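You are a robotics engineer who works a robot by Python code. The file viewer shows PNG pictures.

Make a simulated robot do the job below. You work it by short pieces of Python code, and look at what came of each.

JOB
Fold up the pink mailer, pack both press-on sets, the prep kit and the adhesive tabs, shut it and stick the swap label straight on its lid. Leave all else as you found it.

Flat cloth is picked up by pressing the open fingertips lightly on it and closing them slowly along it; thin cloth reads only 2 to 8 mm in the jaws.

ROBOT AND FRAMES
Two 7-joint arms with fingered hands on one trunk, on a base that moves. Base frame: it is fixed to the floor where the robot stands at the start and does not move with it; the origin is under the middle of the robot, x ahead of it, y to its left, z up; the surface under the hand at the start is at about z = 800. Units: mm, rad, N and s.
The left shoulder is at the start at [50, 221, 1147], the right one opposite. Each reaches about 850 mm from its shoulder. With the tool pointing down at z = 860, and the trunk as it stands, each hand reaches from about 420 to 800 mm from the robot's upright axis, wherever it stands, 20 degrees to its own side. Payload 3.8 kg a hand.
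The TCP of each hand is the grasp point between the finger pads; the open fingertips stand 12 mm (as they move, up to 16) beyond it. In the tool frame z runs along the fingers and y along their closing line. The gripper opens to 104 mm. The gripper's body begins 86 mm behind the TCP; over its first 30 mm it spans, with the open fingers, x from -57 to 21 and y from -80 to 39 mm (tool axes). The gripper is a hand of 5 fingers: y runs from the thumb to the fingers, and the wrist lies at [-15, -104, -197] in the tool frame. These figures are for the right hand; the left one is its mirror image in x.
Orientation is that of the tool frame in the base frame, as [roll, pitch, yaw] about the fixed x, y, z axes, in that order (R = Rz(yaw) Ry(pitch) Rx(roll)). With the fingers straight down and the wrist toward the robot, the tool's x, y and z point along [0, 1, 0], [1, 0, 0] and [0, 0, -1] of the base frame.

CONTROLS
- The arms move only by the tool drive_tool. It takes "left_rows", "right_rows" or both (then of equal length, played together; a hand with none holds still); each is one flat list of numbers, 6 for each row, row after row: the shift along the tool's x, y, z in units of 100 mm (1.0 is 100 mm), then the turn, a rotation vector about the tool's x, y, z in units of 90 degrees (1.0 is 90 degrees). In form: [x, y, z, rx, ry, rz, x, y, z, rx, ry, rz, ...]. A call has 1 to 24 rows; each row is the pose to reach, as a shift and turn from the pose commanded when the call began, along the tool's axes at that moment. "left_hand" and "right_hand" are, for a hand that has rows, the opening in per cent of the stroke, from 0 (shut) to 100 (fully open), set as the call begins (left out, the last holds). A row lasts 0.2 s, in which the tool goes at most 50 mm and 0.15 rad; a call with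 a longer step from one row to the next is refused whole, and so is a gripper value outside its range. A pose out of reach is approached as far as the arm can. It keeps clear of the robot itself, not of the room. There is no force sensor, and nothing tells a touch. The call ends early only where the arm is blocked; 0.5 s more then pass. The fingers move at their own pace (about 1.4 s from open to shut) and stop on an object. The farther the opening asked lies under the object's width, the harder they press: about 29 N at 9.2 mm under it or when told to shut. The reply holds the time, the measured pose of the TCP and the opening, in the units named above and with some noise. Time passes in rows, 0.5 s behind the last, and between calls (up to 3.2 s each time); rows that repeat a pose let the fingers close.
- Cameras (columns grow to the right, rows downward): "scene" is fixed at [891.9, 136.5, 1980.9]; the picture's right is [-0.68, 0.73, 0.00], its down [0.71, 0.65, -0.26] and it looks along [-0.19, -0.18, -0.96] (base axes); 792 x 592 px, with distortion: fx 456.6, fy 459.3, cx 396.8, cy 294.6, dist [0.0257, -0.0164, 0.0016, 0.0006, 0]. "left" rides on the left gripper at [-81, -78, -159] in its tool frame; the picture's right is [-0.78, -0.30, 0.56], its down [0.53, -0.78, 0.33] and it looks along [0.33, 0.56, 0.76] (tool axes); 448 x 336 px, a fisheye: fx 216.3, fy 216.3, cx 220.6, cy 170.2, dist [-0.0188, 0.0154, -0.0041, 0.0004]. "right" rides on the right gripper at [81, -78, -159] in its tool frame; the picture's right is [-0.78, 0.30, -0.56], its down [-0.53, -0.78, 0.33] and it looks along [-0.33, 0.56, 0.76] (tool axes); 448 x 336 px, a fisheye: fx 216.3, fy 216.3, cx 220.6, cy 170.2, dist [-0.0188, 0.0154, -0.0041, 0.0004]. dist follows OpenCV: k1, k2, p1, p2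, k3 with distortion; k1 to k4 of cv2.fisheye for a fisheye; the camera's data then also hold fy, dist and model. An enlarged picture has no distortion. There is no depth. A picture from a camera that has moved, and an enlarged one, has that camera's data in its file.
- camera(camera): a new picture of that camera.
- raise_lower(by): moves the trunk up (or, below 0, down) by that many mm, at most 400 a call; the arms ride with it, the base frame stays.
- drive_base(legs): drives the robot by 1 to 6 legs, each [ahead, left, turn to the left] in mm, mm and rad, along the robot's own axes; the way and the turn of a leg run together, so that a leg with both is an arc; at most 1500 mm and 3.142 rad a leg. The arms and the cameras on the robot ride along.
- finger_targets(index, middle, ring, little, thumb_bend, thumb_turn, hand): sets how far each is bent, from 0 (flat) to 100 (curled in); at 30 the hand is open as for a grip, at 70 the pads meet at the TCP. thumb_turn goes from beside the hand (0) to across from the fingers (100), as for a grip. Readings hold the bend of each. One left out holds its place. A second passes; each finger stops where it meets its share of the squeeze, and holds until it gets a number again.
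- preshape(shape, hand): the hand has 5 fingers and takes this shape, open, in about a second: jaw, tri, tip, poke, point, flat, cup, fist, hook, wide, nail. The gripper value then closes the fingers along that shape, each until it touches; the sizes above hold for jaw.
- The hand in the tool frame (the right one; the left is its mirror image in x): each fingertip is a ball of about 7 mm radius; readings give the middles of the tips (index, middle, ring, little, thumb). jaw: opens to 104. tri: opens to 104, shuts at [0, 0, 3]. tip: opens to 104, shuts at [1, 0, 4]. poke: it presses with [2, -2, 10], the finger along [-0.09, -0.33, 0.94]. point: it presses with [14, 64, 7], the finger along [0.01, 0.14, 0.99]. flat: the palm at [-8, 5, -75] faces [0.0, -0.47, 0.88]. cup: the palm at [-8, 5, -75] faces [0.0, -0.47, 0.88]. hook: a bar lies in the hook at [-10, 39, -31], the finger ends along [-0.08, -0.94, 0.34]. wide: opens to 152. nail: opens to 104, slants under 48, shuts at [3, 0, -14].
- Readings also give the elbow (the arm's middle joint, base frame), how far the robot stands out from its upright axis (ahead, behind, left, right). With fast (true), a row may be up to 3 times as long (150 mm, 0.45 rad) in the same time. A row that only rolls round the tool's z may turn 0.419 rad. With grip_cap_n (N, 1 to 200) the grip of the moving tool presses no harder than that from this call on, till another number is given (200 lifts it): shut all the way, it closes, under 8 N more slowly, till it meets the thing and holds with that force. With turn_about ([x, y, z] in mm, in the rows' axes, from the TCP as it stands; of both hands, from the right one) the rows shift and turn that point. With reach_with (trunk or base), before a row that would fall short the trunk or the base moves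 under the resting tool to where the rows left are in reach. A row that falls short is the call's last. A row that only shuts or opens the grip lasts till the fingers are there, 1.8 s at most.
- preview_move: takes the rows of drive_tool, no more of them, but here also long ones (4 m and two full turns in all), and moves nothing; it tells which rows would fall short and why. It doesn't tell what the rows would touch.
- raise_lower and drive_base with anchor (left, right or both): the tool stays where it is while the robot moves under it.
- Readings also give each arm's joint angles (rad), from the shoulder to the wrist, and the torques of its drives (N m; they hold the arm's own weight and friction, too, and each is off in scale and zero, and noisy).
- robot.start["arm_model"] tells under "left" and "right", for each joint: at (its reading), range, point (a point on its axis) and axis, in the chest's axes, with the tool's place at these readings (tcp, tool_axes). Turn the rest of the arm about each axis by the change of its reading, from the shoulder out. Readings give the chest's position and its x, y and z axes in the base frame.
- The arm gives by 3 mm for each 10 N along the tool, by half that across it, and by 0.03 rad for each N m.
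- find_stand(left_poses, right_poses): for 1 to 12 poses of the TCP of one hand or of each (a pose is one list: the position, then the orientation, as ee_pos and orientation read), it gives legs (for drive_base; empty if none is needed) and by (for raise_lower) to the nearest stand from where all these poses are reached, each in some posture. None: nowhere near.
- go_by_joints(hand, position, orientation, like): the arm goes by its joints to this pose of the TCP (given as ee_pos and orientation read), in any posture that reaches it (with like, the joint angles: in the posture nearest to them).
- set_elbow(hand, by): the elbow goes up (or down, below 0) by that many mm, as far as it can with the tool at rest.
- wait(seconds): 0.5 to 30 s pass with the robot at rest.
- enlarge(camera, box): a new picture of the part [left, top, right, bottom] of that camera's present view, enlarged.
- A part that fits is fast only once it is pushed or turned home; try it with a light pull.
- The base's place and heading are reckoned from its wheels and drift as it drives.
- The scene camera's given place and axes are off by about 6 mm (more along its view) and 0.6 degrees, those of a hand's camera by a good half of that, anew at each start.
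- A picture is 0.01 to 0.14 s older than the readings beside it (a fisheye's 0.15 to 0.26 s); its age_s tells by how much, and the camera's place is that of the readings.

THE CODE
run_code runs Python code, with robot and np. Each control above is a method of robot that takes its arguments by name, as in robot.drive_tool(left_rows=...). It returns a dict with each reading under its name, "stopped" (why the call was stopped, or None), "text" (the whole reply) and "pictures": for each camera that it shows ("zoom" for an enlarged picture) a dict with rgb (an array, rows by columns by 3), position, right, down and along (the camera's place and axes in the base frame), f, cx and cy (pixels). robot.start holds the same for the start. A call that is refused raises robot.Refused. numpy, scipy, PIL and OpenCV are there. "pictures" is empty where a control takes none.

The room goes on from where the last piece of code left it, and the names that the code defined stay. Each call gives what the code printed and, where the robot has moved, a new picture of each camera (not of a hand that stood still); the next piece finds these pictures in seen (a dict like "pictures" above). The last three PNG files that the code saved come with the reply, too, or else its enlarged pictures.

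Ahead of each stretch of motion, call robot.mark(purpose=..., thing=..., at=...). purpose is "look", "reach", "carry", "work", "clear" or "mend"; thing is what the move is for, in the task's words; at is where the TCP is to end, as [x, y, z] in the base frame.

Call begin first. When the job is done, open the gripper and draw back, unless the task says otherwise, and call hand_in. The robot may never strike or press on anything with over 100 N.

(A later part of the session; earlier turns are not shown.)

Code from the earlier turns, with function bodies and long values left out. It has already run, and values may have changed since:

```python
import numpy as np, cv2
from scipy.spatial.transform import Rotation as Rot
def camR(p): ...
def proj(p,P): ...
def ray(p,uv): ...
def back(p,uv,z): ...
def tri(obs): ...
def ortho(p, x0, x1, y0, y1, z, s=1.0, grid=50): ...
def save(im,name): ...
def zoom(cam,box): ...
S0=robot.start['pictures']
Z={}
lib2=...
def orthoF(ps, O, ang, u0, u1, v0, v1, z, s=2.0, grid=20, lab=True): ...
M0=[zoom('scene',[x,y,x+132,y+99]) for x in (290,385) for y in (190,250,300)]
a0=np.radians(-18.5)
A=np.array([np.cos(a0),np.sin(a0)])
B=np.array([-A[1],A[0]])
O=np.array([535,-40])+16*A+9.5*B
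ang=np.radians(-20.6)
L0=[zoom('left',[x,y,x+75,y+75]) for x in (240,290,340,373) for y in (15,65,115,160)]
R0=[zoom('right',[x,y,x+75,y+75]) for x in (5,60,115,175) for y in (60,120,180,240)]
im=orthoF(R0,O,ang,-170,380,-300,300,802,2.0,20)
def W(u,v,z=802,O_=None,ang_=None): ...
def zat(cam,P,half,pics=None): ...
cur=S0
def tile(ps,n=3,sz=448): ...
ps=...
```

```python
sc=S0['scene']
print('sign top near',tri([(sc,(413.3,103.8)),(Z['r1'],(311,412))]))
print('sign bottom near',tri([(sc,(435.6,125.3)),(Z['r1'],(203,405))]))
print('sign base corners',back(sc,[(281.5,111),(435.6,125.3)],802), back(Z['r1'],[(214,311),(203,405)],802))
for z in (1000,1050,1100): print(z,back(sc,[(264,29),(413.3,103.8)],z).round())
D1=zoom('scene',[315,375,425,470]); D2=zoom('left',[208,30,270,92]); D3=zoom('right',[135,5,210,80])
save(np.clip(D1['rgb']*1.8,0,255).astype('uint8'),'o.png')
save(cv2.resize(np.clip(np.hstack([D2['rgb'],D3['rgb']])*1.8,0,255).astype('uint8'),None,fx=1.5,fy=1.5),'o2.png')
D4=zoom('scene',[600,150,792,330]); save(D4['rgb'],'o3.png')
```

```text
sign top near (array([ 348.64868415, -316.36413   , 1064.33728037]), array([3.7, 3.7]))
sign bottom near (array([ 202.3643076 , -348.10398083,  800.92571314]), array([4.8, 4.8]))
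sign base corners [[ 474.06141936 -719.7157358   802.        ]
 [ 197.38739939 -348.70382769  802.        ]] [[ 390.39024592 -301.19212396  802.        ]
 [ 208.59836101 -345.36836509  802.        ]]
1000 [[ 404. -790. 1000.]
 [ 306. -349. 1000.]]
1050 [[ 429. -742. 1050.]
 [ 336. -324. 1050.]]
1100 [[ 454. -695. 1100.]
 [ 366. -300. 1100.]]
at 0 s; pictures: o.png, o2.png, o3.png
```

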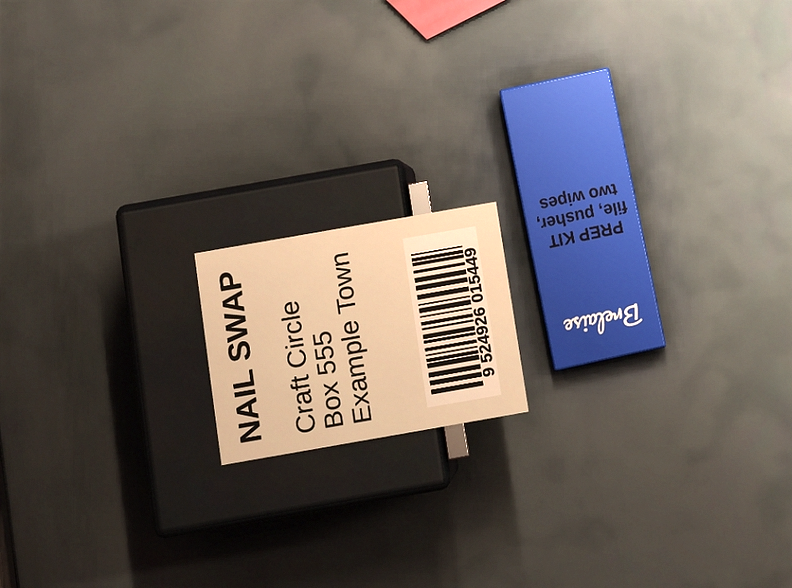

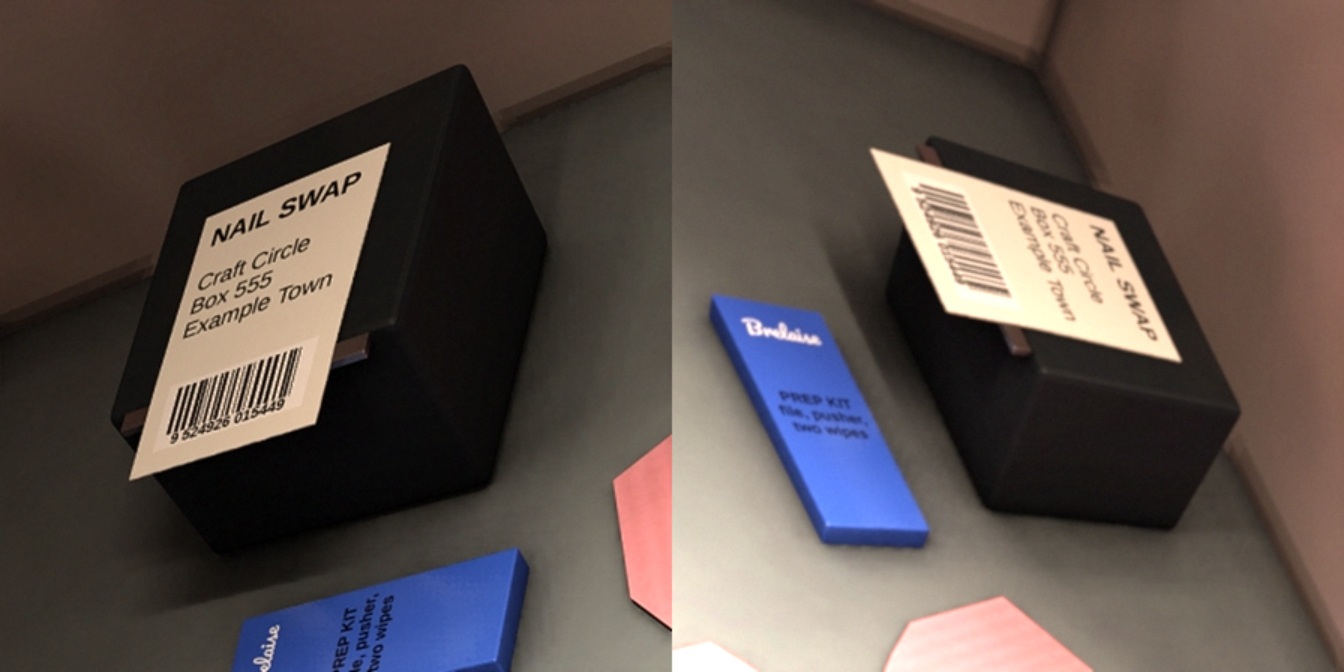

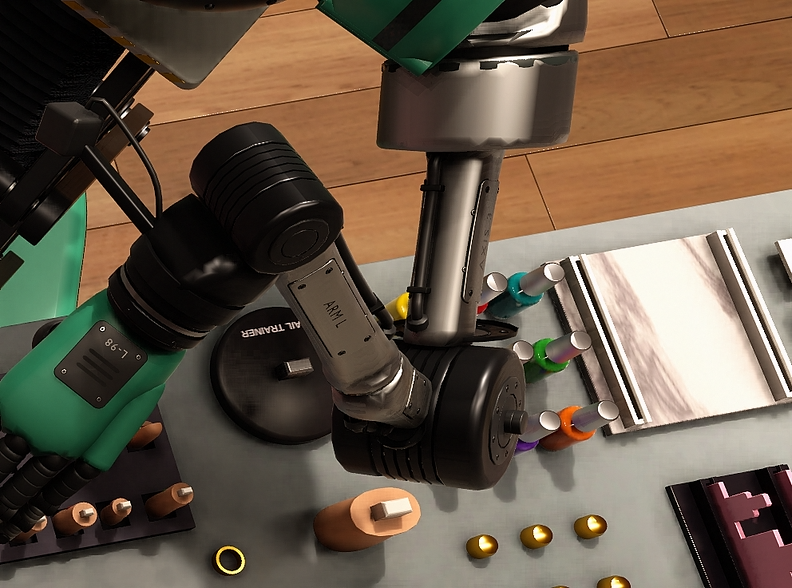

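```python
lib3=r'''
from scipy.optimize import least_squares
AM=robot.start['arm_model']
def rodr(a,t):
    a=np.array(a)/np.linalg.norm(a); K=np.array([[0,-a[2],a[1]],[a[2],0,-a[0]],[-a[1],a[0],0]])
    return np.eye(3)+np.sin(t)*K+(1-np.cos(t))*K@K
def chest_of(r): return np.array(r['chest position']),np.array(r['chest axes']).T
def fk(h,q,ch):
    m=AM[h]; R=ch[1].copy(); t=ch[0].copy(); pts=[]; axs=[]
    for i in range(7):
        p=np.array(m['point'][i]); pts.append(R@p+t); axs.append(R@np.array(m['axis'][i]))
        Ri=rodr(m['axis'][i],q[i]-m['at'][i]); t=t+R@(p-Ri@p); R=R@Ri
    return R@np.array(m['tcp'])+t, R@np.array(m['tool_axes']).T, np.array(pts), np.array(axs)
def jac(P,pts,axs): return np.vstack([np.cross(axs,P-pts).T/300.,axs.T])
def ik(h,P,R,q0,ch,it=60):
    q=np.array(q0,float); lo,hi=np.array(AM[h]['range']).T
    for i in range(it):
        p,r,pts,axs=fk(h,q,ch)
        e=np.r_[(P-p)/300.,Rot.from_matrix(R@r.T).as_rotvec()]
        if np.linalg.norm(e)<2e-4: break
        J=jac(p,pts,axs); free=np.ones(7,bool)
        for k in range(3):
            Jf=J*free; dq=Jf.T@np.linalg.solve(Jf@Jf.T+1e-4*np.eye(6),e)
            bad=((q<=lo+1e-6)&(dq<0))|((q>=hi-1e-6)&(dq>0))
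            if not (bad&free).any(): break
            free&=~bad
        n=np.abs(dq).max()
        q=np.clip(q+dq*min(1,0.3/max(n,1e-9)),lo,hi)
    return q,np.linalg.norm(e)
def family(h,P,R,q0,ch,step=0.08,n=40):
    q,e=ik(h,P,R,q0,ch,150)
    if e>2e-3: return []
    out=[q]
    for sg in (1,-1):
        qq=q.copy(); prev=None; lst=[]
        for i in range(n):
            p,r,pts,axs=fk(h,qq,ch); nv=np.linalg.svd(jac(p,pts,axs))[2][-1]
            if prev is None: nv=nv*sg
            elif nv@prev<0: nv=-nv
            prev=nv; q2,e=ik(h,P,R,np.clip(qq+step*nv,*np.array(AM[h]['range']).T),ch,20)
            if e>2e-3 or np.linalg.norm(q2-qq)<0.3*step: break
            qq=q2; lst.append(qq)
        out=out+lst if sg==1 else lst[::-1]+out
    return out
SIGN=np.array([[200,-348,800],[349,-316,1066],[437,-730,1066],[289,-765,800]],float)
def quadpts(Q,n=25):
    s,t=np.meshgrid(np.linspace(0,1,n),np.linspace(0,1,n)); s=s.ravel()[:,None]; t=t.ravel()[:,None]
    return (1-s)*(1-t)*Q[0]+s*(1-t)*Q[1]+s*t*Q[2]+(1-s)*t*Q[3]
SP=quadpts(SIGN)
def armballs(h,q,ch):
    p,R,pts,axs=fk(h,q,ch); B=[]
    def seg(a,b,r,n): 
        for t in np.linspace(0,1,n): B.append(np.r_[a+(b-a)*t,r])
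    seg(pts[1],pts[2],70,3); seg(pts[2],pts[3],42,8)
    seg(pts[3]-axs[3]*35,pts[3]+axs[3]*35,62,3)
    seg(pts[3],pts[4],45,4); seg(pts[4],pts[5],36,8)
    seg(pts[5]-axs[5]*28,pts[5]+axs[5]*28,46,3)
    sx=1 if h=='right' else -1
    T=lambda v:p+R@(np.array(v)*[sx,1,1])
    seg(pts[5],T([-15,-50,-143]),40,4); seg(T([-15,-50,-143]),T([-15,5,-88]),42,4)
    B.append(np.r_[T([81,-78,-159]),26])
    return np.array(B)
def clear(B,P): return (np.linalg.norm(B[:,None,:3]-P[None],axis=2)-B[:,3:4]).min()
def Rdown(yaw): # tool y points along heading yaw, z down
    y=np.array([np.cos(yaw),np.sin(yaw),0]); z=np.array([0,0,-1.]); return np.array([np.cross(y,z),y,z]).T
def rx(d): return Rot.from_euler('x',d,degrees=True).as_matrix()
def ry(d): return Rot.from_euler('y',d,degrees=True).as_matrix()
def rz(d): return Rot.from_euler('z',d,degrees=True).as_matrix()
def margin(h,q):
    lo,hi=np.array(AM[h]['range']).T; return np.minimum(q-lo,hi-q).min()
'''
open('lib3.py','w').write(lib3); exec(lib3)
np.set_printoptions(precision=2,suppress=True,linewidth=160)
st=robot.start; ch=chest_of(st)
im=cv2.resize(sc['rgb'],None,fx=2,fy=2).copy()
for h in ('left','right'):
    q=st[h+'_joint angles']; p,R,pts,axs=fk(h,q,ch); print(p,st[h+'_ee_pos'],pts[3],st[h+'_elbow'],pts[5]); 
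    Bs=armballs(h,q,ch); print(clear(Bs,SP))
    for b in Bs:
        uv=proj(sc,b[:3])[0]*2; d=(b[:3]-sc['position'])@sc['along']; cv2.circle(im,tuple(uv.astype(int)),int(b[3]*457*2/d),(255,255,0),1)
save(im[:800,500:],'o.png')
O=np.array([553.19,-36.07]); O=W(5.5,4.5)[:2]; print(O)
for dz in (0,100,200):
  ch2=(ch[0]+[0,0,dz],ch[1])
  print('dz',dz)
  for name,P,R in [('front',W(-130,-20,815),Rdown(ang)),('rside',W(0,-250,815),Rdown(ang+np.pi/2)),('rside45',W(-60,-230,815),Rdown(ang+np.pi/4)),('rin',W(0,-90,830),Rdown(ang+np.pi/2)),('lid',W(200,-100,815),Rdown(ang+np.pi/4))]:
    F=family('right',P,R,st['right_joint angles'],ch2)
    print(name,len(F),[ (tuple(fk('right',q,ch2)[2][3].round().astype(int).tolist()),int(clear(armballs('right',q,ch2),SP))) for q in F[::max(1,len(F)//6)]])
```

```text
[ 468.12  189.91 1058.49] [468.9, 190.5, 1058.1] [ 245.37  396.74 1016.03] [244.1, 395.0, 1019.1] [ 363.93  204.84 1255.92]
426.92133078515667
[ 510.74 -135.32 1024.81] [512.0, -135.9, 1024.8] [ 261.73 -416.46 1092.8 ] [262.7, -417.9, 1092.2] [ 406.15 -150.26 1221.99]
21.77864618552971
[559.92 -33.79]
dz 0
front 38 [((266, -304, 968), -37), ((297, -312, 1018), -37), ((323, -306, 1082), -37), ((337, -283, 1150), -4), ((334, -242, 1217), 73), ((312, -184, 1274), 155), ((271, -116, 1309), 228)]
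rside 0 []
rside45 48 [((138, -500, 1167), -19), ((124, -505, 1138), -20), ((115, -506, 1121), -19), ((107, -505, 1104), -19), ((97, -503, 1081), -18), ((76, -489, 1030), -18)]
rin 0 []
lid 0 []
dz 100
front 26 [((271, -303, 1072), 4), ((297, -298, 1108), 7), ((318, -285, 1146), 8), ((334, -264, 1186), 38), ((342, -235, 1225), 83), ((342, -198, 1262), 133), ((332, -156, 1293), 185)]
rside 0 []
rside45 42 [((43, -435, 1046), -18), ((77, -472, 1098), -15), ((106, -487, 1136), -17), ((126, -491, 1163), -18), ((145, -492, 1185), -18), ((165, -488, 1209), -18)]
rin 0 []
lid 0 []
dz 200
front 17 [((275, -271, 1166), 64), ((288, -264, 1181), 64), ((299, -256, 1196), 70), ((309, -246, 1212), 79), ((317, -233, 1227), 93), ((324, -219, 1243), 110), ((329, -203, 1258), 129), ((331, -186, 1272), 150), ((332, -167, 1286), 171)]
rside 0 []
rside45 20 [((58, -420, 1132), -18), ((75, -435, 1148), -17), ((90, -446, 1164), -15), ((105, -454, 1178), -13), ((119, -459, 1190), -14), ((132, -462, 1202), -15), ((144, -464, 1213), -15)]
rin 2 [((324, -307, 1288), 92), ((323, -309, 1287), 91)]
lid 0 []
at 0 s; pictures: o.png
```

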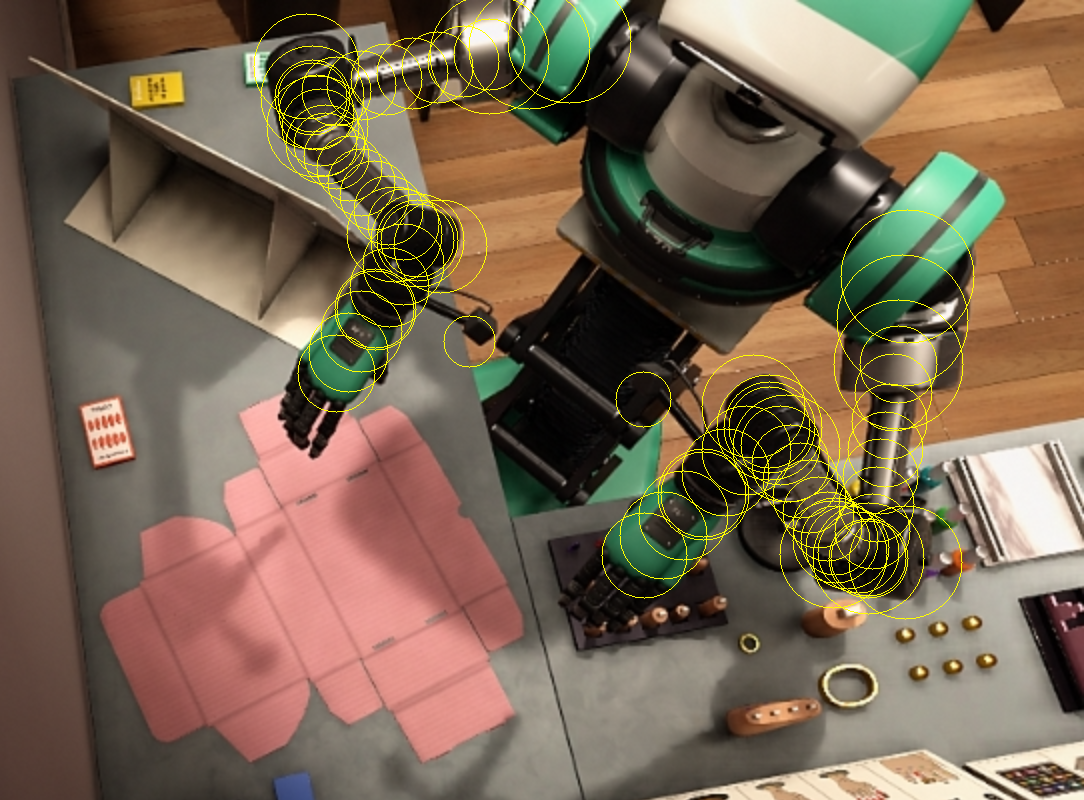

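```python
import time
t0=time.time()
def best(h,P,R,ch2,seeds):
    out=[]
    for s in seeds:
        F=family(h,P,R,s,ch2,step=0.15,n=20)
        sc_=[min(clear(armballs(h,q,ch2),SP),99) if margin(h,q)>0.05 else -99 for q in F]
        out.append(int(max(sc_)) if sc_ else None)
    return out
seedsR=[[1.9,0.7,-1.5,1.2,-2.2,1.5,-2.2],[1.9,0.7,-1.5,1.2,0.9,-1.5,0.9]]
seedsL=[[1.4,0.7,-0.9,1.5,2.0,-1.5,2.0],[1.4,0.7,-0.9,1.5,-1.1,1.5,-1.1]]
for dz in (0,120):
  ch2=(ch[0]+[0,0,dz],ch[1]); print('dz',dz)
  for name,P in [('front',W(-130,-20,815)),('ctr',W(0,-30,815)),('rwall',W(0,-115,840)),('rside',W(-50,-240,815)),('rlid',W(180,-130,815))]:
    print('R',name,[(y,best('right',P,Rdown(ang+np.radians(y)),ch2,seedsR)) for y in (-30,0,30,60,90)])
  for name,P in [('front',W(-130,20,815)),('ctr',W(0,30,815)),('lwall',W(0,115,840)),('lside',W(-50,240,815)),('llid',W(180,130,815)),('rwall',W(0,-115,840))]:
    print('L',name,[(y,best('left',P,Rdown(ang+np.radians(y)),ch2,seedsL)) for y in (30,0,-30,-60,-90)])
print(time.time()-t0)
```

```text
dz 0
R front [(-30, [99, 99]), (0, [99, 99]), (30, [99, 99]), (60, [92, 99]), (90, [72, 99])]
R ctr [(-30, [99, 99]), (0, [98, 99]), (30, [91, 99]), (60, [68, 99]), (90, [None, 99])]
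R rwall [(-30, [99, 99]), (0, [87, 99]), (30, [44, 92]), (60, [20, 76]), (90, [None, 64])]
R rside [(-30, [21, 80]), (0, [14, 32]), (30, [-7, -7]), (60, [-99, -23]), (90, [None, -20])]
R rlid [(-30, [20, 93]), (0, [39, 99]), (30, [47, 78]), (60, [None, 44]), (90, [None, None])]
L front [(30, [99, 99]), (0, [99, 99]), (-30, [99, 99]), (-60, [99, None]), (-90, [99, None])]
L ctr [(30, [99, 99]), (0, [99, 99]), (-30, [99, 99]), (-60, [99, None]), (-90, [99, None])]
L lwall [(30, [99, 99]), (0, [99, 99]), (-30, [99, None]), (-60, [99, None]), (-90, [99, None])]
L lside [(30, [99, 99]), (0, [99, 99]), (-30, [99, None]), (-60, [99, None]), (-90, [99, None])]
L llid [(30, [None, None]), (0, [None, None]), (-30, [None, None]), (-60, [None, None]), (-90, [None, None])]
L rwall [(30, [99, 99]), (0, [99, 99]), (-30, [99, 99]), (-60, [99, None]), (-90, [99, None])]
dz 120
R front [(-30, [99, 99]), (0, [99, 99]), (30, [99, 99]), (60, [68, 99]), (90, [98, 99])]
R ctr [(-30, [99, 99]), (0, [99, 99]), (30, [99, 99]), (60, [97, 99]), (90, [None, 99])]
R rwall [(-30, [99, 99]), (0, [96, 99]), (30, [64, 93]), (60, [49, 77]), (90, [None, 73])]
R rside [(-30, [37, 83]), (0, [14, 38]), (30, [-5, -5]), (60, [-26, -24]), (90, [None, -20])]
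R rlid [(-30, [59, 82]), (0, [67, 99]), (30, [70, 74]), (60, [None, 23]), (90, [None, None])]
L front [(30, [99, 99]), (0, [99, 99]), (-30, [99, 99]), (-60, [99, None]), (-90, [99, None])]
L ctr [(30, [99, 99]), (0, [99, 99]), (-30, [99, None]), (-60, [99, None]), (-90, [None, None])]
L lwall [(30, [99, 99]), (0, [99, 99]), (-30, [99, None]), (-60, [99, None]), (-90, [None, None])]
L lside [(30, [99, 99]), (0, [99, 99]), (-30, [99, None]), (-60, [99, None]), (-90, [None, None])]
L llid [(30, [None, None]), (0, [None, None]), (-30, [None, None]), (-60, [None, None]), (-90, [None, None])]
L rwall [(30, [99, 99]), (0, [99, 99]), (-30, [99, 99]), (-60, [99, None]), (-90, [None, None])]
27.779783248901367
at 0 s; pictures: none, as the robot has not moved
```

```python
lib4=r'''
from scipy.spatial.transform import Slerp
def Rof(r,h): return Rot.from_euler('xyz',r[h+'_orientation']).as_matrix()
def Pof(r,h): return np.array(r[h+'_ee_pos'],float)
def upd(r):
    global last,cur
    last={**last,**{k:v for k,v in r.items() if k!='pictures'}}
    cur={**cur,**{k:v for k,v in r.get('pictures',{}).items() if k!='zoom'}}
    return r
def loc(P,O_=None,ang_=None):
    O_=O if O_ is None else O_; ang_=ang if ang_ is None else ang_
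    P=np.array(P,float); a=np.array([np.cos(ang_),np.sin(ang_)]); b=np.array([-a[1],a[0]])
    d=P[...,:2]-O_[:2]
    return np.stack([d@a,d@b,P[...,2]],-1)
def tips(h,r=None):
    r=r or last; return Pof(r,h)+np.array(r[h+'_fingertips'])@Rof(r,h).T
def dense(start,wps,v,w,rnd):
    Ps=[start[0]]; Qs=[start[1]]; S=[0.]
    for wp in wps:
        P,R=wp[0],wp[1]; vv=wp[2] if len(wp)>2 else v
        P0,R0=Ps[-1],Qs[-1]; rv=Rot.from_matrix(R0.T@R).as_rotvec()
        d=max(np.linalg.norm(P-P0)/vv,np.linalg.norm(rv)/w,1e-3); n=max(1,int(np.ceil(d*10))); s0=S[-1]
        for t in np.arange(1,n+1)/n:
            Ps.append(P0+(P-P0)*t); Qs.append(R0@Rot.from_rotvec(rv*t).as_matrix()); S.append(s0+d*t)
    return np.array(S),np.array(Ps),Rot.from_matrix(np.array(Qs))
def ease(n,k=2.0):
    k=min(k,n/2.); t=(np.arange(n*20)+.5)/20; s=np.minimum(1,np.minimum(t,n-t)/max(k,1e-6)); c=np.cumsum(s); return (c/c[-1])[19::20]
def plan(L=None,R=None,v=35,w=0.125,n=None,rnd=0.0,k=1.5,start=None):
    D={}
    for h,wps in (('left',L),('right',R)):
        if wps is not None: D[h]=dense((start or CMD)[h],wps,v,w,rnd)
    T=max(d[0][-1] for d in D.values())
    n=n or max(1,int(np.ceil(T+min(k,T))))
    e=ease(n,k); out={}
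    for h,(S,Ps,Qs) in D.items():
        s=np.clip(e*S[-1],0,S[-1]); sl=Slerp(S,Qs); rows=[]
        for si in s:
            hw=min(rnd,si,S[-1]-si); ss=np.clip(si+np.linspace(-hw,hw,9),0,S[-1])
            rows.append((np.array([np.interp(ss,S,Ps[:,i]).mean() for i in range(3)]),sl(ss).mean().as_matrix()))
        out[h]=rows
    return out
def flat(h,rows):
    P0,R0=CMD[h]; f=[]
    for P,R in rows: f+=list(R0.T@(P-P0)/100)+list(Rot.from_matrix(R0.T@R).as_rotvec()/(np.pi/2))
    return [float(x) for x in f]
def handballs(h,P,R,tp=None):
    sx=1 if h=='right' else -1
    tp=np.array(tp if tp is not None else last[h+'_fingertips'])*[sx,1,1]
    B=[]
    for i,x in enumerate((12,-8,-28,-46)):
        m=np.array([x,46,-68.]); 
        for t in (0,.33,.66,1): B.append(np.r_[m+(tp[i]-m)*t+[0,8*np.sin(np.pi*t),0],12-4*t])
    m=np.array([5,-38,-90.])
    for t in (0,.33,.66,1): B.append(np.r_[m+(tp[4]-m)*t,17-9*t])
    for t in (0,.25,.5,.75): B.append(np.r_[np.array([20,-75,-165])*(1-t)+np.array([81,-78,-159])*t,10])
    B=np.array(B); B[:,0]*=sx; B[:,:3]=P+B[:,:3]@R.T
    return B
def wallclear(B):
    n1=np.array([0.798,-0.603]); n2=np.array([0.603,0.798])
    return min(((np.array([1235,205])-B[:,:2])@n1-B[:,3]).min(),((np.array([1235,205])-B[:,:2])@n2-B[:,3]).min())
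def check(pl,q0=None,ch_=None,verbose=True):
    ch_=ch_ or chest_of(last); q={h:np.array((q0 or {}).get(h,last[h+'_joint angles'])) for h in ('left','right')}
    n=len(next(iter(pl.values()))); res=[]
    for i in range(n):
        Bs={}; row=[]
        for h in ('left','right'):
            P,R=pl[h][i] if h in pl else CMD[h]
            q[h],e=ik(h,P,R,q[h],ch_); Bs[h]=np.vstack([armballs(h,q[h],ch_),handballs(h,P,R)])
            row+=[e*300,margin(h,q[h])]
        a,b=Bs['left'],Bs['right']
        row+=[(np.linalg.norm(a[:,None,:3]-b[None,:,:3],axis=2)-a[:,3:4]-b[None,:,3]).min(),min(clear(b,SP),clear(a,SP)),min(wallclear(a),wallclear(b))]
        res.append(row)
    res=np.array(res)
    if verbose: print('n',n,'errL %.1f margL %.2f errR %.1f margR %.2f | hands %.0f sign %.0f wall %.0f'%(res[:,0].max(),res[:,1].min(),res[:,2].max(),res[:,3].min(),res[:,4].min(),res[:,5].min(),res[:,6].min()),'\n  qL',q['left'],fk('left',q['left'],ch_)[2][3].round(),'\n  qR',q['right'],fk('right',q['right'],ch_)[2][3].round())
    return q
def prev(pl):
    n=len(next(iter(pl.values()))); idx=np.unique(np.linspace(0,n-1,min(n,24)).round().astype(int))
    r=robot.preview_move(**{h+'_rows':flat(h,[pl[h][i] for i in idx]) for h in pl}); print('PREVIEW',r['text'][:600]); return r
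def rep():
    ch_=chest_of(last)
    for h in ('left','right'):
        P=Pof(last,h); d=loc(P)-loc(CMD[h][0]); dr=Rot.from_matrix(Rof(last,h)@CMD[h][1].T).as_rotvec()
        print(h[0].upper(),'loc',loc(P).round(1),'dev',d.round(1),'drot',np.degrees(dr).round(1),'open',last[h+'_opening'],'q',np.array(last[h+'_joint angles']),'elb',np.round(last[h+'_elbow']))
    print('  sign clr %.0f'%clear(armballs('right',last['right_joint angles'],ch_),SP),'chest',last['chest position'],'t',last['clock'],'stopped',last['stopped'])
def run(pl,lh=None,rh=None,quiet=False,**kw):
    n=len(next(iter(pl.values()))); i=0; nc=int(np.ceil(n/24)); m=int(np.ceil(n/nc))
    while i<n:
        a={h+'_rows':flat(h,pl[h][i:i+m]) for h in pl}
        if i==0:
            if lh is not None: a['left_hand']=float(lh)
            if rh is not None: a['right_hand']=float(rh)
        r=upd(robot.drive_tool(**a,**kw))
        for h in pl: CMD[h]=pl[h][min(i+m,n)-1]
        i+=m
        extra=[l for l in r['text'].split('\n') if not any(l.startswith(x) for x in ('left_','right_','clock','trunk travel','robot x','stands out','chest'))]
        if extra: print('TEXT',extra)
        if r['stopped']:
            print('STOPPED',r['stopped']); rep(); raise RuntimeError('stopped')
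    if not quiet: rep()
    return r
def sync(h): CMD[h]=(Pof(last,h),Rof(last,h))
def RY(deg): return Rdown(ang+np.radians(deg))
def mark(p,t,P): robot.mark(purpose=p,thing=t,at=[float(x) for x in P])
def snap():
    for c in ('scene','left','right'): upd(robot.camera(camera=c))
'''
open('lib4.py','w').write(lib4); exec(lib4)
last={k:v for k,v in st.items() if k!='pictures'}
CMD={h:(Pof(last,h),Rdown(0)) for h in ('left','right')}
for nm,P,R in [('start',*CMD['right']),('hold',W(20,-55,815),RY(45))]:
  for q in family('right',P,R,st['right_joint angles'],ch,step=0.15,n=20): print(nm,q,fk('right',q,ch)[2][3].round(),round(clear(armballs('right',q,ch),SP)))
pl=plan(L=[(W(-135,60,850),RY(-10))],R=[(W(20,-55,840),RY(45))]); check(pl); prev(pl)
```

```text
start [ 2.79  0.54 -2.57  2.06 -1.55  0.74 -1.83] [ 194. -358. 1363.] 179
start [ 2.75  0.6  -2.51  2.06 -1.59  0.8  -1.83] [ 199. -371. 1351.] 179
start [ 2.68  0.66 -2.43  2.06 -1.64  0.88 -1.84] [ 205. -385. 1334.] 179
start [ 2.61  0.72 -2.35  2.06 -1.69  0.95 -1.84] [ 211. -398. 1317.] 173
start [ 2.54  0.77 -2.26  2.06 -1.73  1.01 -1.86] [ 217. -408. 1300.] 165
start [ 2.46  0.81 -2.17  2.06 -1.77  1.08 -1.87] [ 222. -416. 1283.] 157
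start [ 2.37  0.85 -2.07  2.06 -1.81  1.14 -1.88] [ 227. -422. 1266.] 150
start [ 2.28  0.87 -1.97  2.06 -1.84  1.19 -1.9 ] [ 231. -427. 1250.] 139
start [ 2.2   0.9  -1.87  2.06 -1.87  1.24 -1.91] [ 235. -431. 1234.] 125
start [ 2.1   0.91 -1.77  2.06 -1.91  1.29 -1.93] [ 239. -434. 1219.] 111
start [ 2.01  0.92 -1.67  2.06 -1.94  1.34 -1.95] [ 242. -435. 1203.] 98
start [ 1.92  0.92 -1.57  2.06 -1.97  1.39 -1.97] [ 246. -436. 1188.] 86
start [ 1.83  0.92 -1.47  2.06 -2.01  1.44 -1.99] [ 249. -435. 1173.] 75
start [ 1.74  0.91 -1.37  2.06 -2.04  1.48 -2.01] [ 252. -434. 1158.] 65
start [ 1.64  0.9  -1.27  2.06 -2.08  1.53 -2.04] [ 254. -431. 1142.] 54
start [ 1.56  0.88 -1.17  2.06 -2.12  1.57 -2.07] [ 257. -428. 1126.] 44
start [ 1.47  0.85 -1.07  2.06 -2.16  1.62 -2.1 ] [ 259. -423. 1110.] 33
start [ 1.39  0.81 -0.98  2.06 -2.2   1.67 -2.13] [ 262. -416. 1093.] 22
start [ 1.31  0.77 -0.89  2.06 -2.25  1.72 -2.17] [ 264. -409. 1076.] 11
start [ 1.23  0.73 -0.8   2.06 -2.31  1.77 -2.21] [ 266. -399. 1058.] 0
start [ 1.17  0.67 -0.72  2.06 -2.37  1.82 -2.26] [ 267. -387. 1041.] -11
start [ 1.1   0.61 -0.65  2.06 -2.43  1.87 -2.31] [ 268. -374. 1024.] -22
start [ 1.05  0.55 -0.58  2.06 -2.5   1.91 -2.37] [ 268. -359. 1008.] -31
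start [ 1.    0.48 -0.52  2.06 -2.58  1.95 -2.44] [ 268. -342.  993.] -33
start [ 0.96  0.41 -0.46  2.06 -2.66  1.99 -2.5 ] [ 268. -325.  980.] -33
start [ 0.94  0.37 -0.43  2.06 -2.7   2.01 -2.54] [ 267. -314.  973.] -32
hold [ 0.61  0.34 -0.5   1.73 -2.69  1.33 -3.  ] [ 199. -306.  909.] -9
hold [ 0.64  0.39 -0.55  1.73 -2.65  1.3  -2.96] [ 204. -317.  917.] -8
hold [ 0.69  0.46 -0.63  1.73 -2.6   1.27 -2.89] [ 211. -334.  929.] -12
hold [ 0.75  0.52 -0.72  1.73 -2.55  1.23 -2.83] [ 218. -349.  943.] -25
hold [ 0.81  0.57 -0.81  1.73 -2.5   1.19 -2.77] [ 225. -362.  958.] -36
hold [ 0.88  0.62 -0.9   1.73 -2.46  1.15 -2.71] [ 231. -372.  973.] -37
hold [ 0.95  0.66 -1.    1.73 -2.42  1.11 -2.65] [ 238. -381.  989.] -32
hold [ 1.02  0.7  -1.1   1.73 -2.39  1.07 -2.6 ] [ 244. -388. 1005.] -31
hold [ 1.1   0.73 -1.2   1.73 -2.36  1.02 -2.55] [ 250. -394. 1021.] -28
hold [ 1.19  0.75 -1.3   1.73 -2.33  0.98 -2.51] [ 256. -398. 1036.] -30
hold [ 1.27  0.76 -1.41  1.73 -2.3   0.94 -2.46] [ 261. -401. 1052.] -34
hold [ 1.35  0.77 -1.51  1.73 -2.27  0.9  -2.41] [ 267. -402. 1068.] -37
hold [ 1.44  0.77 -1.62  1.73 -2.25  0.86 -2.37] [ 272. -402. 1083.] -40
hold [ 1.52  0.76 -1.72  1.73 -2.23  0.81 -2.32] [ 277. -401. 1099.] -42
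hold [ 1.61  0.75 -1.82  1.73 -2.21  0.77 -2.28] [ 281. -398. 1115.] -30
hold [ 1.69  0.73 -1.93  1.73 -2.19  0.72 -2.23] [ 286. -395. 1131.] -17
hold [ 1.77  0.7  -2.03  1.73 -2.17  0.68 -2.17] [ 290. -389. 1147.] -4
hold [ 1.84  0.67 -2.13  1.73 -2.16  0.63 -2.12] [ 294. -383. 1163.] 8
hold [ 1.91  0.63 -2.22  1.73 -2.15  0.57 -2.06] [ 298. -374. 1180.] 21
hold [ 1.98  0.59 -2.31  1.73 -2.14  0.52 -1.99] [ 301. -364. 1196.] 33
hold [ 2.04  0.53 -2.4   1.73 -2.15  0.46 -1.92] [ 304. -352. 1211.] 46
hold [ 2.09  0.48 -2.48  1.73 -2.16  0.41 -1.83] [ 307. -339. 1225.] 59
hold [ 2.14  0.42 -2.55  1.73 -2.19  0.36 -1.74] [ 308. -326. 1238.] 71
n 9 errL 0.0 margL 0.03 errR 0.0 margR 0.36 | hands 77 sign -37 wall 282 
  qL [ 0.61  0.65 -0.72  2.15  0.6  -1.37  0.42] [181. 382. 939.] 
  qR [ 1.13  0.73 -1.17  1.76 -2.32  1.08 -2.56] [ 253. -396. 1028.]
PREVIEW every row is in reach
left fingertips at the last pose, as now bent (base frame): [[502.0, 34.0, 848.0], [511.0, 49.0, 847.0], [521.0, 63.0, 851.0], [526.0, 77.0, 870.0], [404.0, 99.0, 849.0]]
right fingertips at the last pose, as now bent (base frame): [[609.0, -62.0, 837.0], [616.0, -77.0, 836.0], [624.0, -93.0, 840.0], [628.0, -107.0, 859.0], [504.0, -116.0, 838.0]]
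at 0 s; pictures: scene
```

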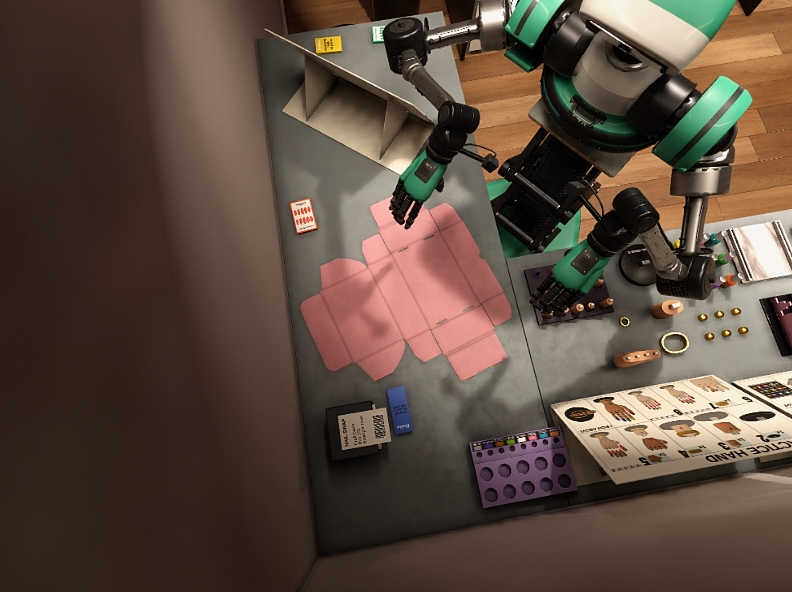

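```python
def pose(P,R): return [float(x) for x in P]+[float(x) for x in Rot.from_matrix(R).as_euler('xyz')]
for nm,kw in [('Rtuck',dict(right_poses=[pose(W(345,-50,815),RY(0))])),('Ltuck',dict(left_poses=[pose(W(345,50,815),RY(0))])),('Rtuck-100',dict(right_poses=[pose(W(245,-50,815),RY(0))])),('Ltuck-100',dict(left_poses=[pose(W(245,50,815),RY(0))])),('label',dict(left_poses=[pose([900,110,890],Rdown(-0.6)@rx(80))])),('tabs',dict(right_poses=[pose([215,-780,815],Rdown(-1.5))]))]:
    try: r=robot.find_stand(**kw); print(nm,r['text'][:300])
    except Exception as e: print(nm,e)
for h,P in (('right',W(345,-50,815)),('left',W(345,50,815)),('left',W(245,50,815))):
    prev({h:[(P,RY(0))]})
a=zoom('scene',[470,100,650,290]); b=zoom('left',[345,215,448,318]); c=zoom('right',[0,220,110,330])
save(np.clip(a['rgb']*1.6,0,255).astype('uint8'),'o.png'); save(np.clip(np.hstack([b['rgb'],c['rgb']])*1.6,0,255).astype('uint8'),'o2.png')
```

```text
Rtuck legs: [[75.0, -75.0, 0.0], [0.0, 0.0, 0.524]]
by: -100.0
Ltuck legs: [[75.0, -75.0, 0.0], [0.0, 0.0, -1.047]]
by: -100.0
Rtuck-100 legs: [[0.0, 0.0, 0.262]]
by: -200.0
Ltuck-100 legs: [[75.0, -150.0, 0.0], [0.0, 0.0, -0.262]]
by: -100.0
label legs: None
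by: None
tabs legs: []
by: 0.0
PREVIEW right hand would fall short: row 1 (row 1: the arm is stretched; short by 110.0 mm and 0.105 rad; no clear posture reaches the last pose from here; it does with the base 100.0 mm ahead and 0.0 to the left and the trunk moved by -150.0; with reach_with the robot looks for a place from which the rows are in reach)
right fingertips at the last pose, as now bent (base frame): [[921.0, -216.0, 812.0], [916.0, -232.0, 811.0], [910.0, -248.0, 815.0], [902.0, -262.0, 834.0], [809.0, -181.0, 813.0]]
PREVIEW left hand would fall short: row 1 (row 1: the arm is stretched; short by 211.0 mm and 0.14 rad; no clear posture reaches the last pose from here; it does with the base 200.0 mm ahead and 0.0 to the left and the trunk moved by -150.0; with reach_with the robot looks for a place from which the rows are in reach)
left fingertips at the last pose, as now bent (base frame): [[953.0, -135.0, 812.0], [960.0, -120.0, 811.0], [967.0, -104.0, 815.0], [969.0, -89.0, 834.0], [845.0, -88.0, 813.0]]
PREVIEW left hand would fall short: row 1 (row 1: the arm is stretched; short by 108.0 mm and 0.07 rad; no clear posture reaches the last pose from here; it does with the base 100.0 mm ahead and 0.0 to the left and the trunk moved by -150.0; with reach_with the robot looks for a place from which the rows are in reach)
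left fingertips at the last pose, as now bent (base frame): [[859.0, -100.0, 812.0], [866.0, -84.0, 811.0], [873.0, -69.0, 815.0], [875.0, -54.0, 834.0], [752.0, -53.0, 814.0]]
at 0 s; pictures: scene, o.png, o2.png
```

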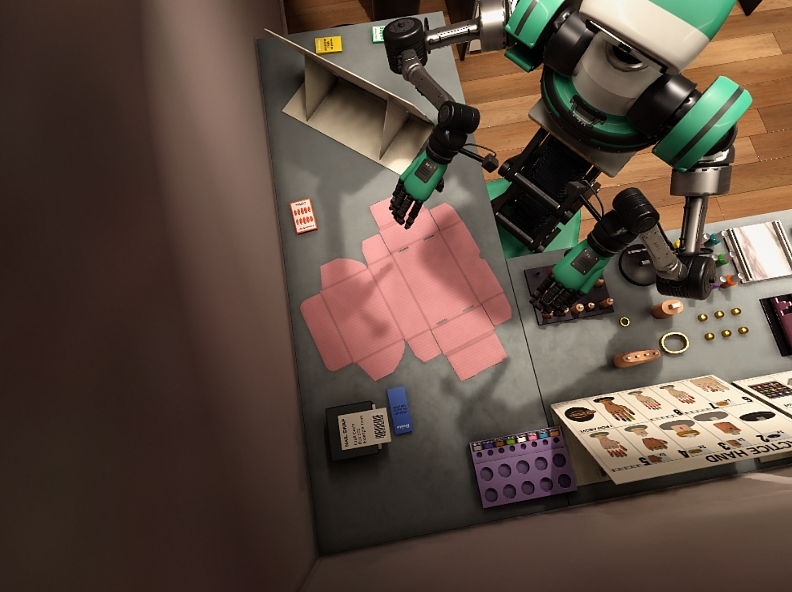

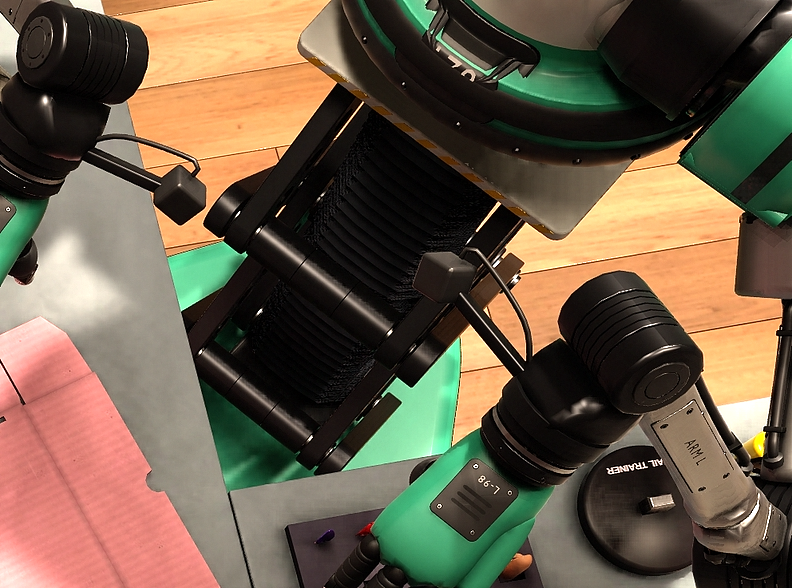

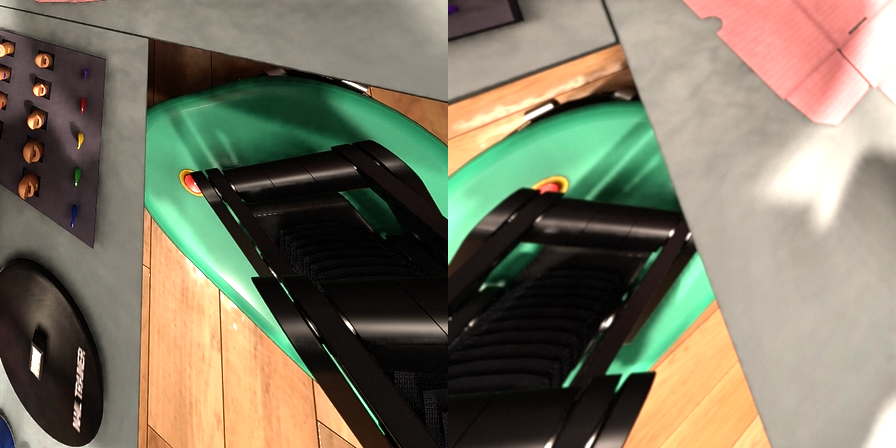

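```python
def chest_at(dz,th,dx=0,dy=0):
    Rz=rz(th); return (Rz@(ch[0]+[0,0,dz])+[dx,dy,0],Rz@ch[1])
def rng(h,P,R,c,seed):
    F=family(h,P,R,seed,c,step=0.15,n=20); F=[q for q in F if margin(h,q)>0.05]
    if not F: return '--'
    cl=[clear(armballs(h,q,c),SP) for q in F]
    return '%d..%d(%d)'%(min(min(cl),199),min(max(cl),199),len(F))
for th in (0,-12,-22):
  for dz in (60,130,200):
    c=chest_at(dz,th)
    print(th,dz,'R:',[nm+' '+rng('right',P,RY(y),c,seedsR[0]) for nm,P,y in [('front',W(-130,-40,815),15),('ctr',W(10,-50,815),45),('wall',W(0,-115,850),45),('wall90',W(0,-40,850),80),('side',W(-70,-170,815),0),('dust',W(185,-140,815),45)]],
      'L:',[nm+' '+rng('left',P,RY(y),c,seedsL[0]) for nm,P,y in [('front',W(-135,50,815),0),('side',W(0,250,815),-80),('side45',W(-50,250,815),-45),('wall',W(0,115,840),-80),('ctr',W(30,40,815),-45),('dust',W(185,140,815),-45)]])
```

```text
0 60 R: ['front 7..137(12)', 'ctr -39..81(21)', 'wall -25..42(20)', 'wall90 --', 'side 16..39(11)', 'dust --'] L: ['front 199..199(30)', 'side --', 'side45 199..199(34)', 'wall 199..199(32)', 'ctr 199..199(28)', 'dust --']
0 130 R: ['front 35..138(8)', 'ctr -22..89(19)', 'wall -11..57(20)', 'wall90 --', 'side 25..56(6)', 'dust --'] L: ['front 199..199(30)', 'side --', 'side45 199..199(33)', 'wall --', 'ctr 199..199(27)', 'dust --']
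0 200 R: ['front 90..137(4)', 'ctr 7..95(18)', 'wall 2..57(17)', 'wall90 --', 'side 56..65(2)', 'dust --'] L: ['front 199..199(28)', 'side --', 'side45 --', 'wall --', 'ctr --', 'dust --']
-12 60 R: ['front 33..168(13)', 'ctr -20..85(18)', 'wall -15..54(18)', 'wall90 --', 'side 30..63(12)', 'dust --'] L: ['front 199..199(32)', 'side --', 'side45 199..199(36)', 'wall 199..199(34)', 'ctr 199..199(33)', 'dust --']
-12 130 R: ['front 56..143(9)', 'ctr 0..89(16)', 'wall -3..61(18)', 'wall90 --', 'side 40..64(8)', 'dust --'] L: ['front 199..199(31)', 'side --', 'side45 199..199(34)', 'wall 199..199(33)', 'ctr 199..199(32)', 'dust --']
-12 200 R: ['front 90..147(6)', 'ctr 32..97(15)', 'wall 11..67(17)', 'wall90 --', 'side 55..72(4)', 'dust --'] L: ['front 199..199(30)', 'side --', 'side45 199..199(31)', 'wall 199..199(1)', 'ctr 199..199(31)', 'dust --']
-22 60 R: ['front 59..158(12)', 'ctr 3..81(15)', 'wall -3..60(16)', 'wall90 --', 'side 44..84(13)', 'dust --'] L: ['front 199..199(31)', 'side 199..199(33)', 'side45 199..199(36)', 'wall 199..199(31)', 'ctr 199..199(35)', 'dust --']
-22 130 R: ['front 81..155(9)', 'ctr 26..89(13)', 'wall 6..64(15)', 'wall90 --', 'side 55..82(9)', 'dust --'] L: ['front 199..199(31)', 'side 199..199(31)', 'side45 199..199(34)', 'wall 199..199(34)', 'ctr 199..199(36)', 'dust --']
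-22 200 R: ['front 105..147(6)', 'ctr 68..97(8)', 'wall 23..66(13)', 'wall90 --', 'side 68..80(5)', 'dust --'] L: ['front 199..199(31)', 'side --', 'side45 199..199(31)', 'wall 199..199(32)', 'ctr 199..199(34)', 'dust --']
at 0 s; pictures: none, as the robot has not moved
```

```python
mark('reach','pink mailer',[506,0,1178])
r=upd(robot.raise_lower(by=120)); print(r['text'])
r=upd(robot.drive_base(legs=[[0,0,-0.37]])); print(r['text'])
```

```text
clock: 2.0
left_ee_pos: [469.0, 190.4, 1177.8]
left_orientation: [-3.141, -0.004, 1.571]
left_opening: 103.6
left_shape: jaw
left_bend: [30.0, 30.0, 30.0, 30.0, 30.0, 97.0]
left_fingertips: [[-6.0, 57.8, 3.8], [10.5, 58.9, 3.2], [27.8, 59.5, -0.4], [41.8, 57.0, -19.5], [0.0, -59.1, 1.5]]
left_joint angles: [0.908, 0.623, -0.408, 2.103, 0.723, -1.969, 0.668]
left_joint torques: [8.66, 2.21, 6.71, 1.55, -0.56, 0.71, -0.16]
left_elbow: [221.9, 382.8, 1137.5]
right_ee_pos: [510.7, -135.6, 1143.0]
right_orientation: [-3.14, -0.002, 1.569]
right_opening: 103.7
right_shape: jaw
right_bend: [30.0, 30.0, 30.0, 30.0, 30.0, 97.0]
right_fingertips: [[5.7, 58.1, 3.3], [-11.3, 59.2, 3.8], [-27.8, 58.4, -0.2], [-43.7, 57.2, -19.5], [0.7, -58.6, 1.8]]
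right_joint angles: [1.424, 0.822, -1.166, 1.948, -2.152, 1.539, -2.121]
right_joint torques: [13.89, 0.3, 7.6, 1.18, -0.49, -0.28, 0.04]
right_elbow: [236.8, -415.5, 1243.3]
trunk travel left (down, up): [-345.0, 111.0]
robot x, y, heading: [2.3, 2.6, 0.002]
stands out: [587.0, 357.0, 458.0, 490.0]
chest position: [-20.0, -1.6, 1274.5]
chest axes: [[0.9994, 0.0, -0.0346], [0.0, 1.0, 0.0], [0.0346, 0.0, 0.9994]]
clock: 3.7
left_ee_pos: [506.7, 9.6, 1178.0]
left_orientation: [-3.14, -0.004, 1.205]
left_opening: 103.6
left_shape: jaw
left_bend: [30.0, 30.0, 30.0, 30.0, 30.0, 97.0]
left_fingertips: [[-6.0, 57.8, 3.8], [10.5, 58.9, 3.2], [27.8, 59.5, -0.4], [41.8, 57.0, -19.5], [0.0, -59.1, 1.5]]
left_joint angles: [0.909, 0.623, -0.407, 2.101, 0.724, -1.97, 0.668]
left_joint torques: [8.24, 2.77, 6.49, 1.99, -0.64, 0.91, -0.08]
left_elbow: [349.1, 276.5, 1134.7]
right_ee_pos: [428.8, -308.5, 1144.1]
right_orientation: [3.141, -0.003, 1.205]
right_opening: 103.7
right_shape: jaw
right_bend: [30.0, 30.0, 30.0, 30.0, 30.0, 97.0]
right_fingertips: [[5.7, 58.1, 3.3], [-11.3, 59.2, 3.8], [-27.8, 58.4, -0.2], [-43.7, 57.2, -19.5], [0.7, -58.6, 1.8]]
right_joint angles: [1.424, 0.822, -1.164, 1.948, -2.15, 1.541, -2.121]
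right_joint torques: [13.85, -0.78, 7.09, 0.55, -0.69, -0.31, 0.1]
right_elbow: [70.7, -475.4, 1246.0]
trunk travel left (down, up): [-345.0, 112.0]
robot x, y, heading: [2.6, 0.9, -0.368]
stands out: [587.0, 345.0, 459.0, 490.0]
chest position: [-17.8, 8.2, 1274.3]
chest axes: [[0.9328, -0.3587, -0.0346], [0.3589, 0.9334, -0.0005], [0.0325, -0.012, 0.9994]]
at 4 s; pictures: scene, right, left
```

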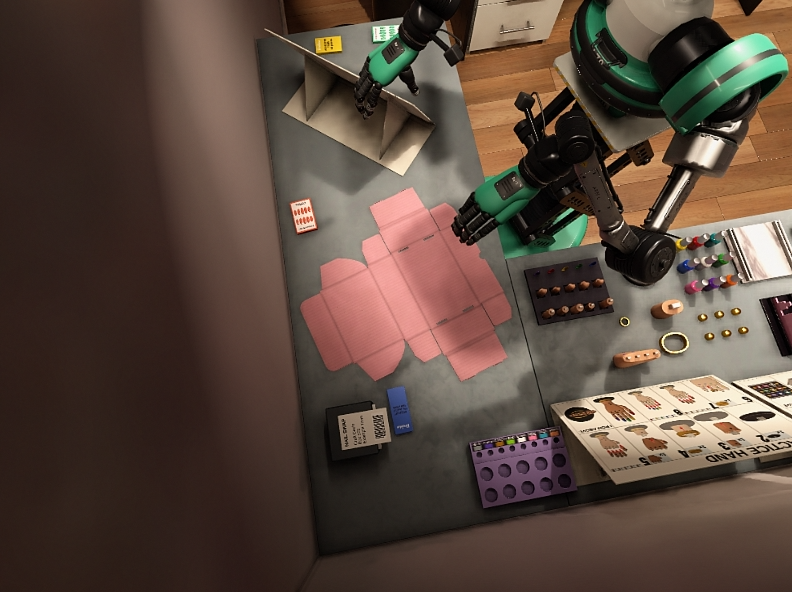

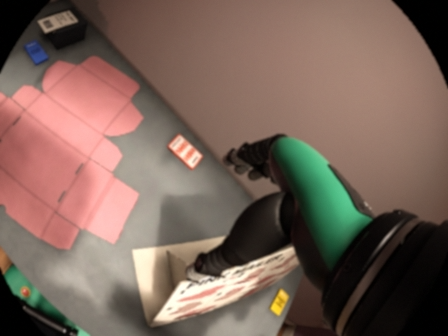

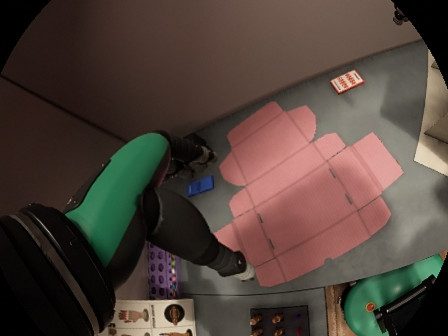

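```python
for h in CMD: CMD[h]=(Pof(last,h),Rdown(-0.367))
snap()
S1=dict(cur)
a=zoom('right',[140,225,310,336]); save(cv2.resize(a['rgb'],None,fx=2,fy=2),'o3.png'); SG=a
M1=[zoom('scene',[x,y,x+132,y+99]) for x in (290,385) for y in (180,240,300)]
L1=[zoom('left',[x,y,x+75,y+75]) for x in (205,265,330) for y in (95,155,215)]
R1=[zoom('right',[x,y,x+75,y+75]) for x in (0,35,75) for y in (50,115,180)]
a=orthoF(L1,O,ang,-170,380,-300,300,802,1.5,20); b=orthoF(R1,O,ang,-170,380,-300,300,802,1.5,20)
save(a,'o.png'); save(b,'o2.png')
pl=plan(L=[(W(-130,55,1000),RY(0)),(W(-130,55,860),RY(0))],R=[(W(-30,-130,1100),RY(25)),(W(10,-55,850),RY(45))],rnd=1.5); check(pl); prev(pl)
```

```text
n 15 errL 0.0 margL 0.05 errR 0.0 margR 0.11 | hands 40 sign 45 wall 257 
  qL [-0.05  0.82 -0.41  2.13  0.26 -1.13  0.76] [ 181.  388. 1063.] 
  qR [ 1.1   0.08 -1.49  1.01 -2.17  0.71 -2.89] [ 183. -300. 1134.]
PREVIEW every row is in reach
left fingertips at the last pose, as now bent (base frame): [[509.0, 38.0, 858.0], [516.0, 54.0, 857.0], [523.0, 69.0, 861.0], [525.0, 84.0, 880.0], [402.0, 85.0, 859.0]]
right fingertips at the last pose, as now bent (base frame): [[601.0, -59.0, 849.0], [609.0, -74.0, 848.0], [616.0, -90.0, 852.0], [620.0, -104.0, 871.0], [497.0, -113.0, 849.0]]
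at 4 s; pictures: scene, o3.png, o.png, o2.png
```

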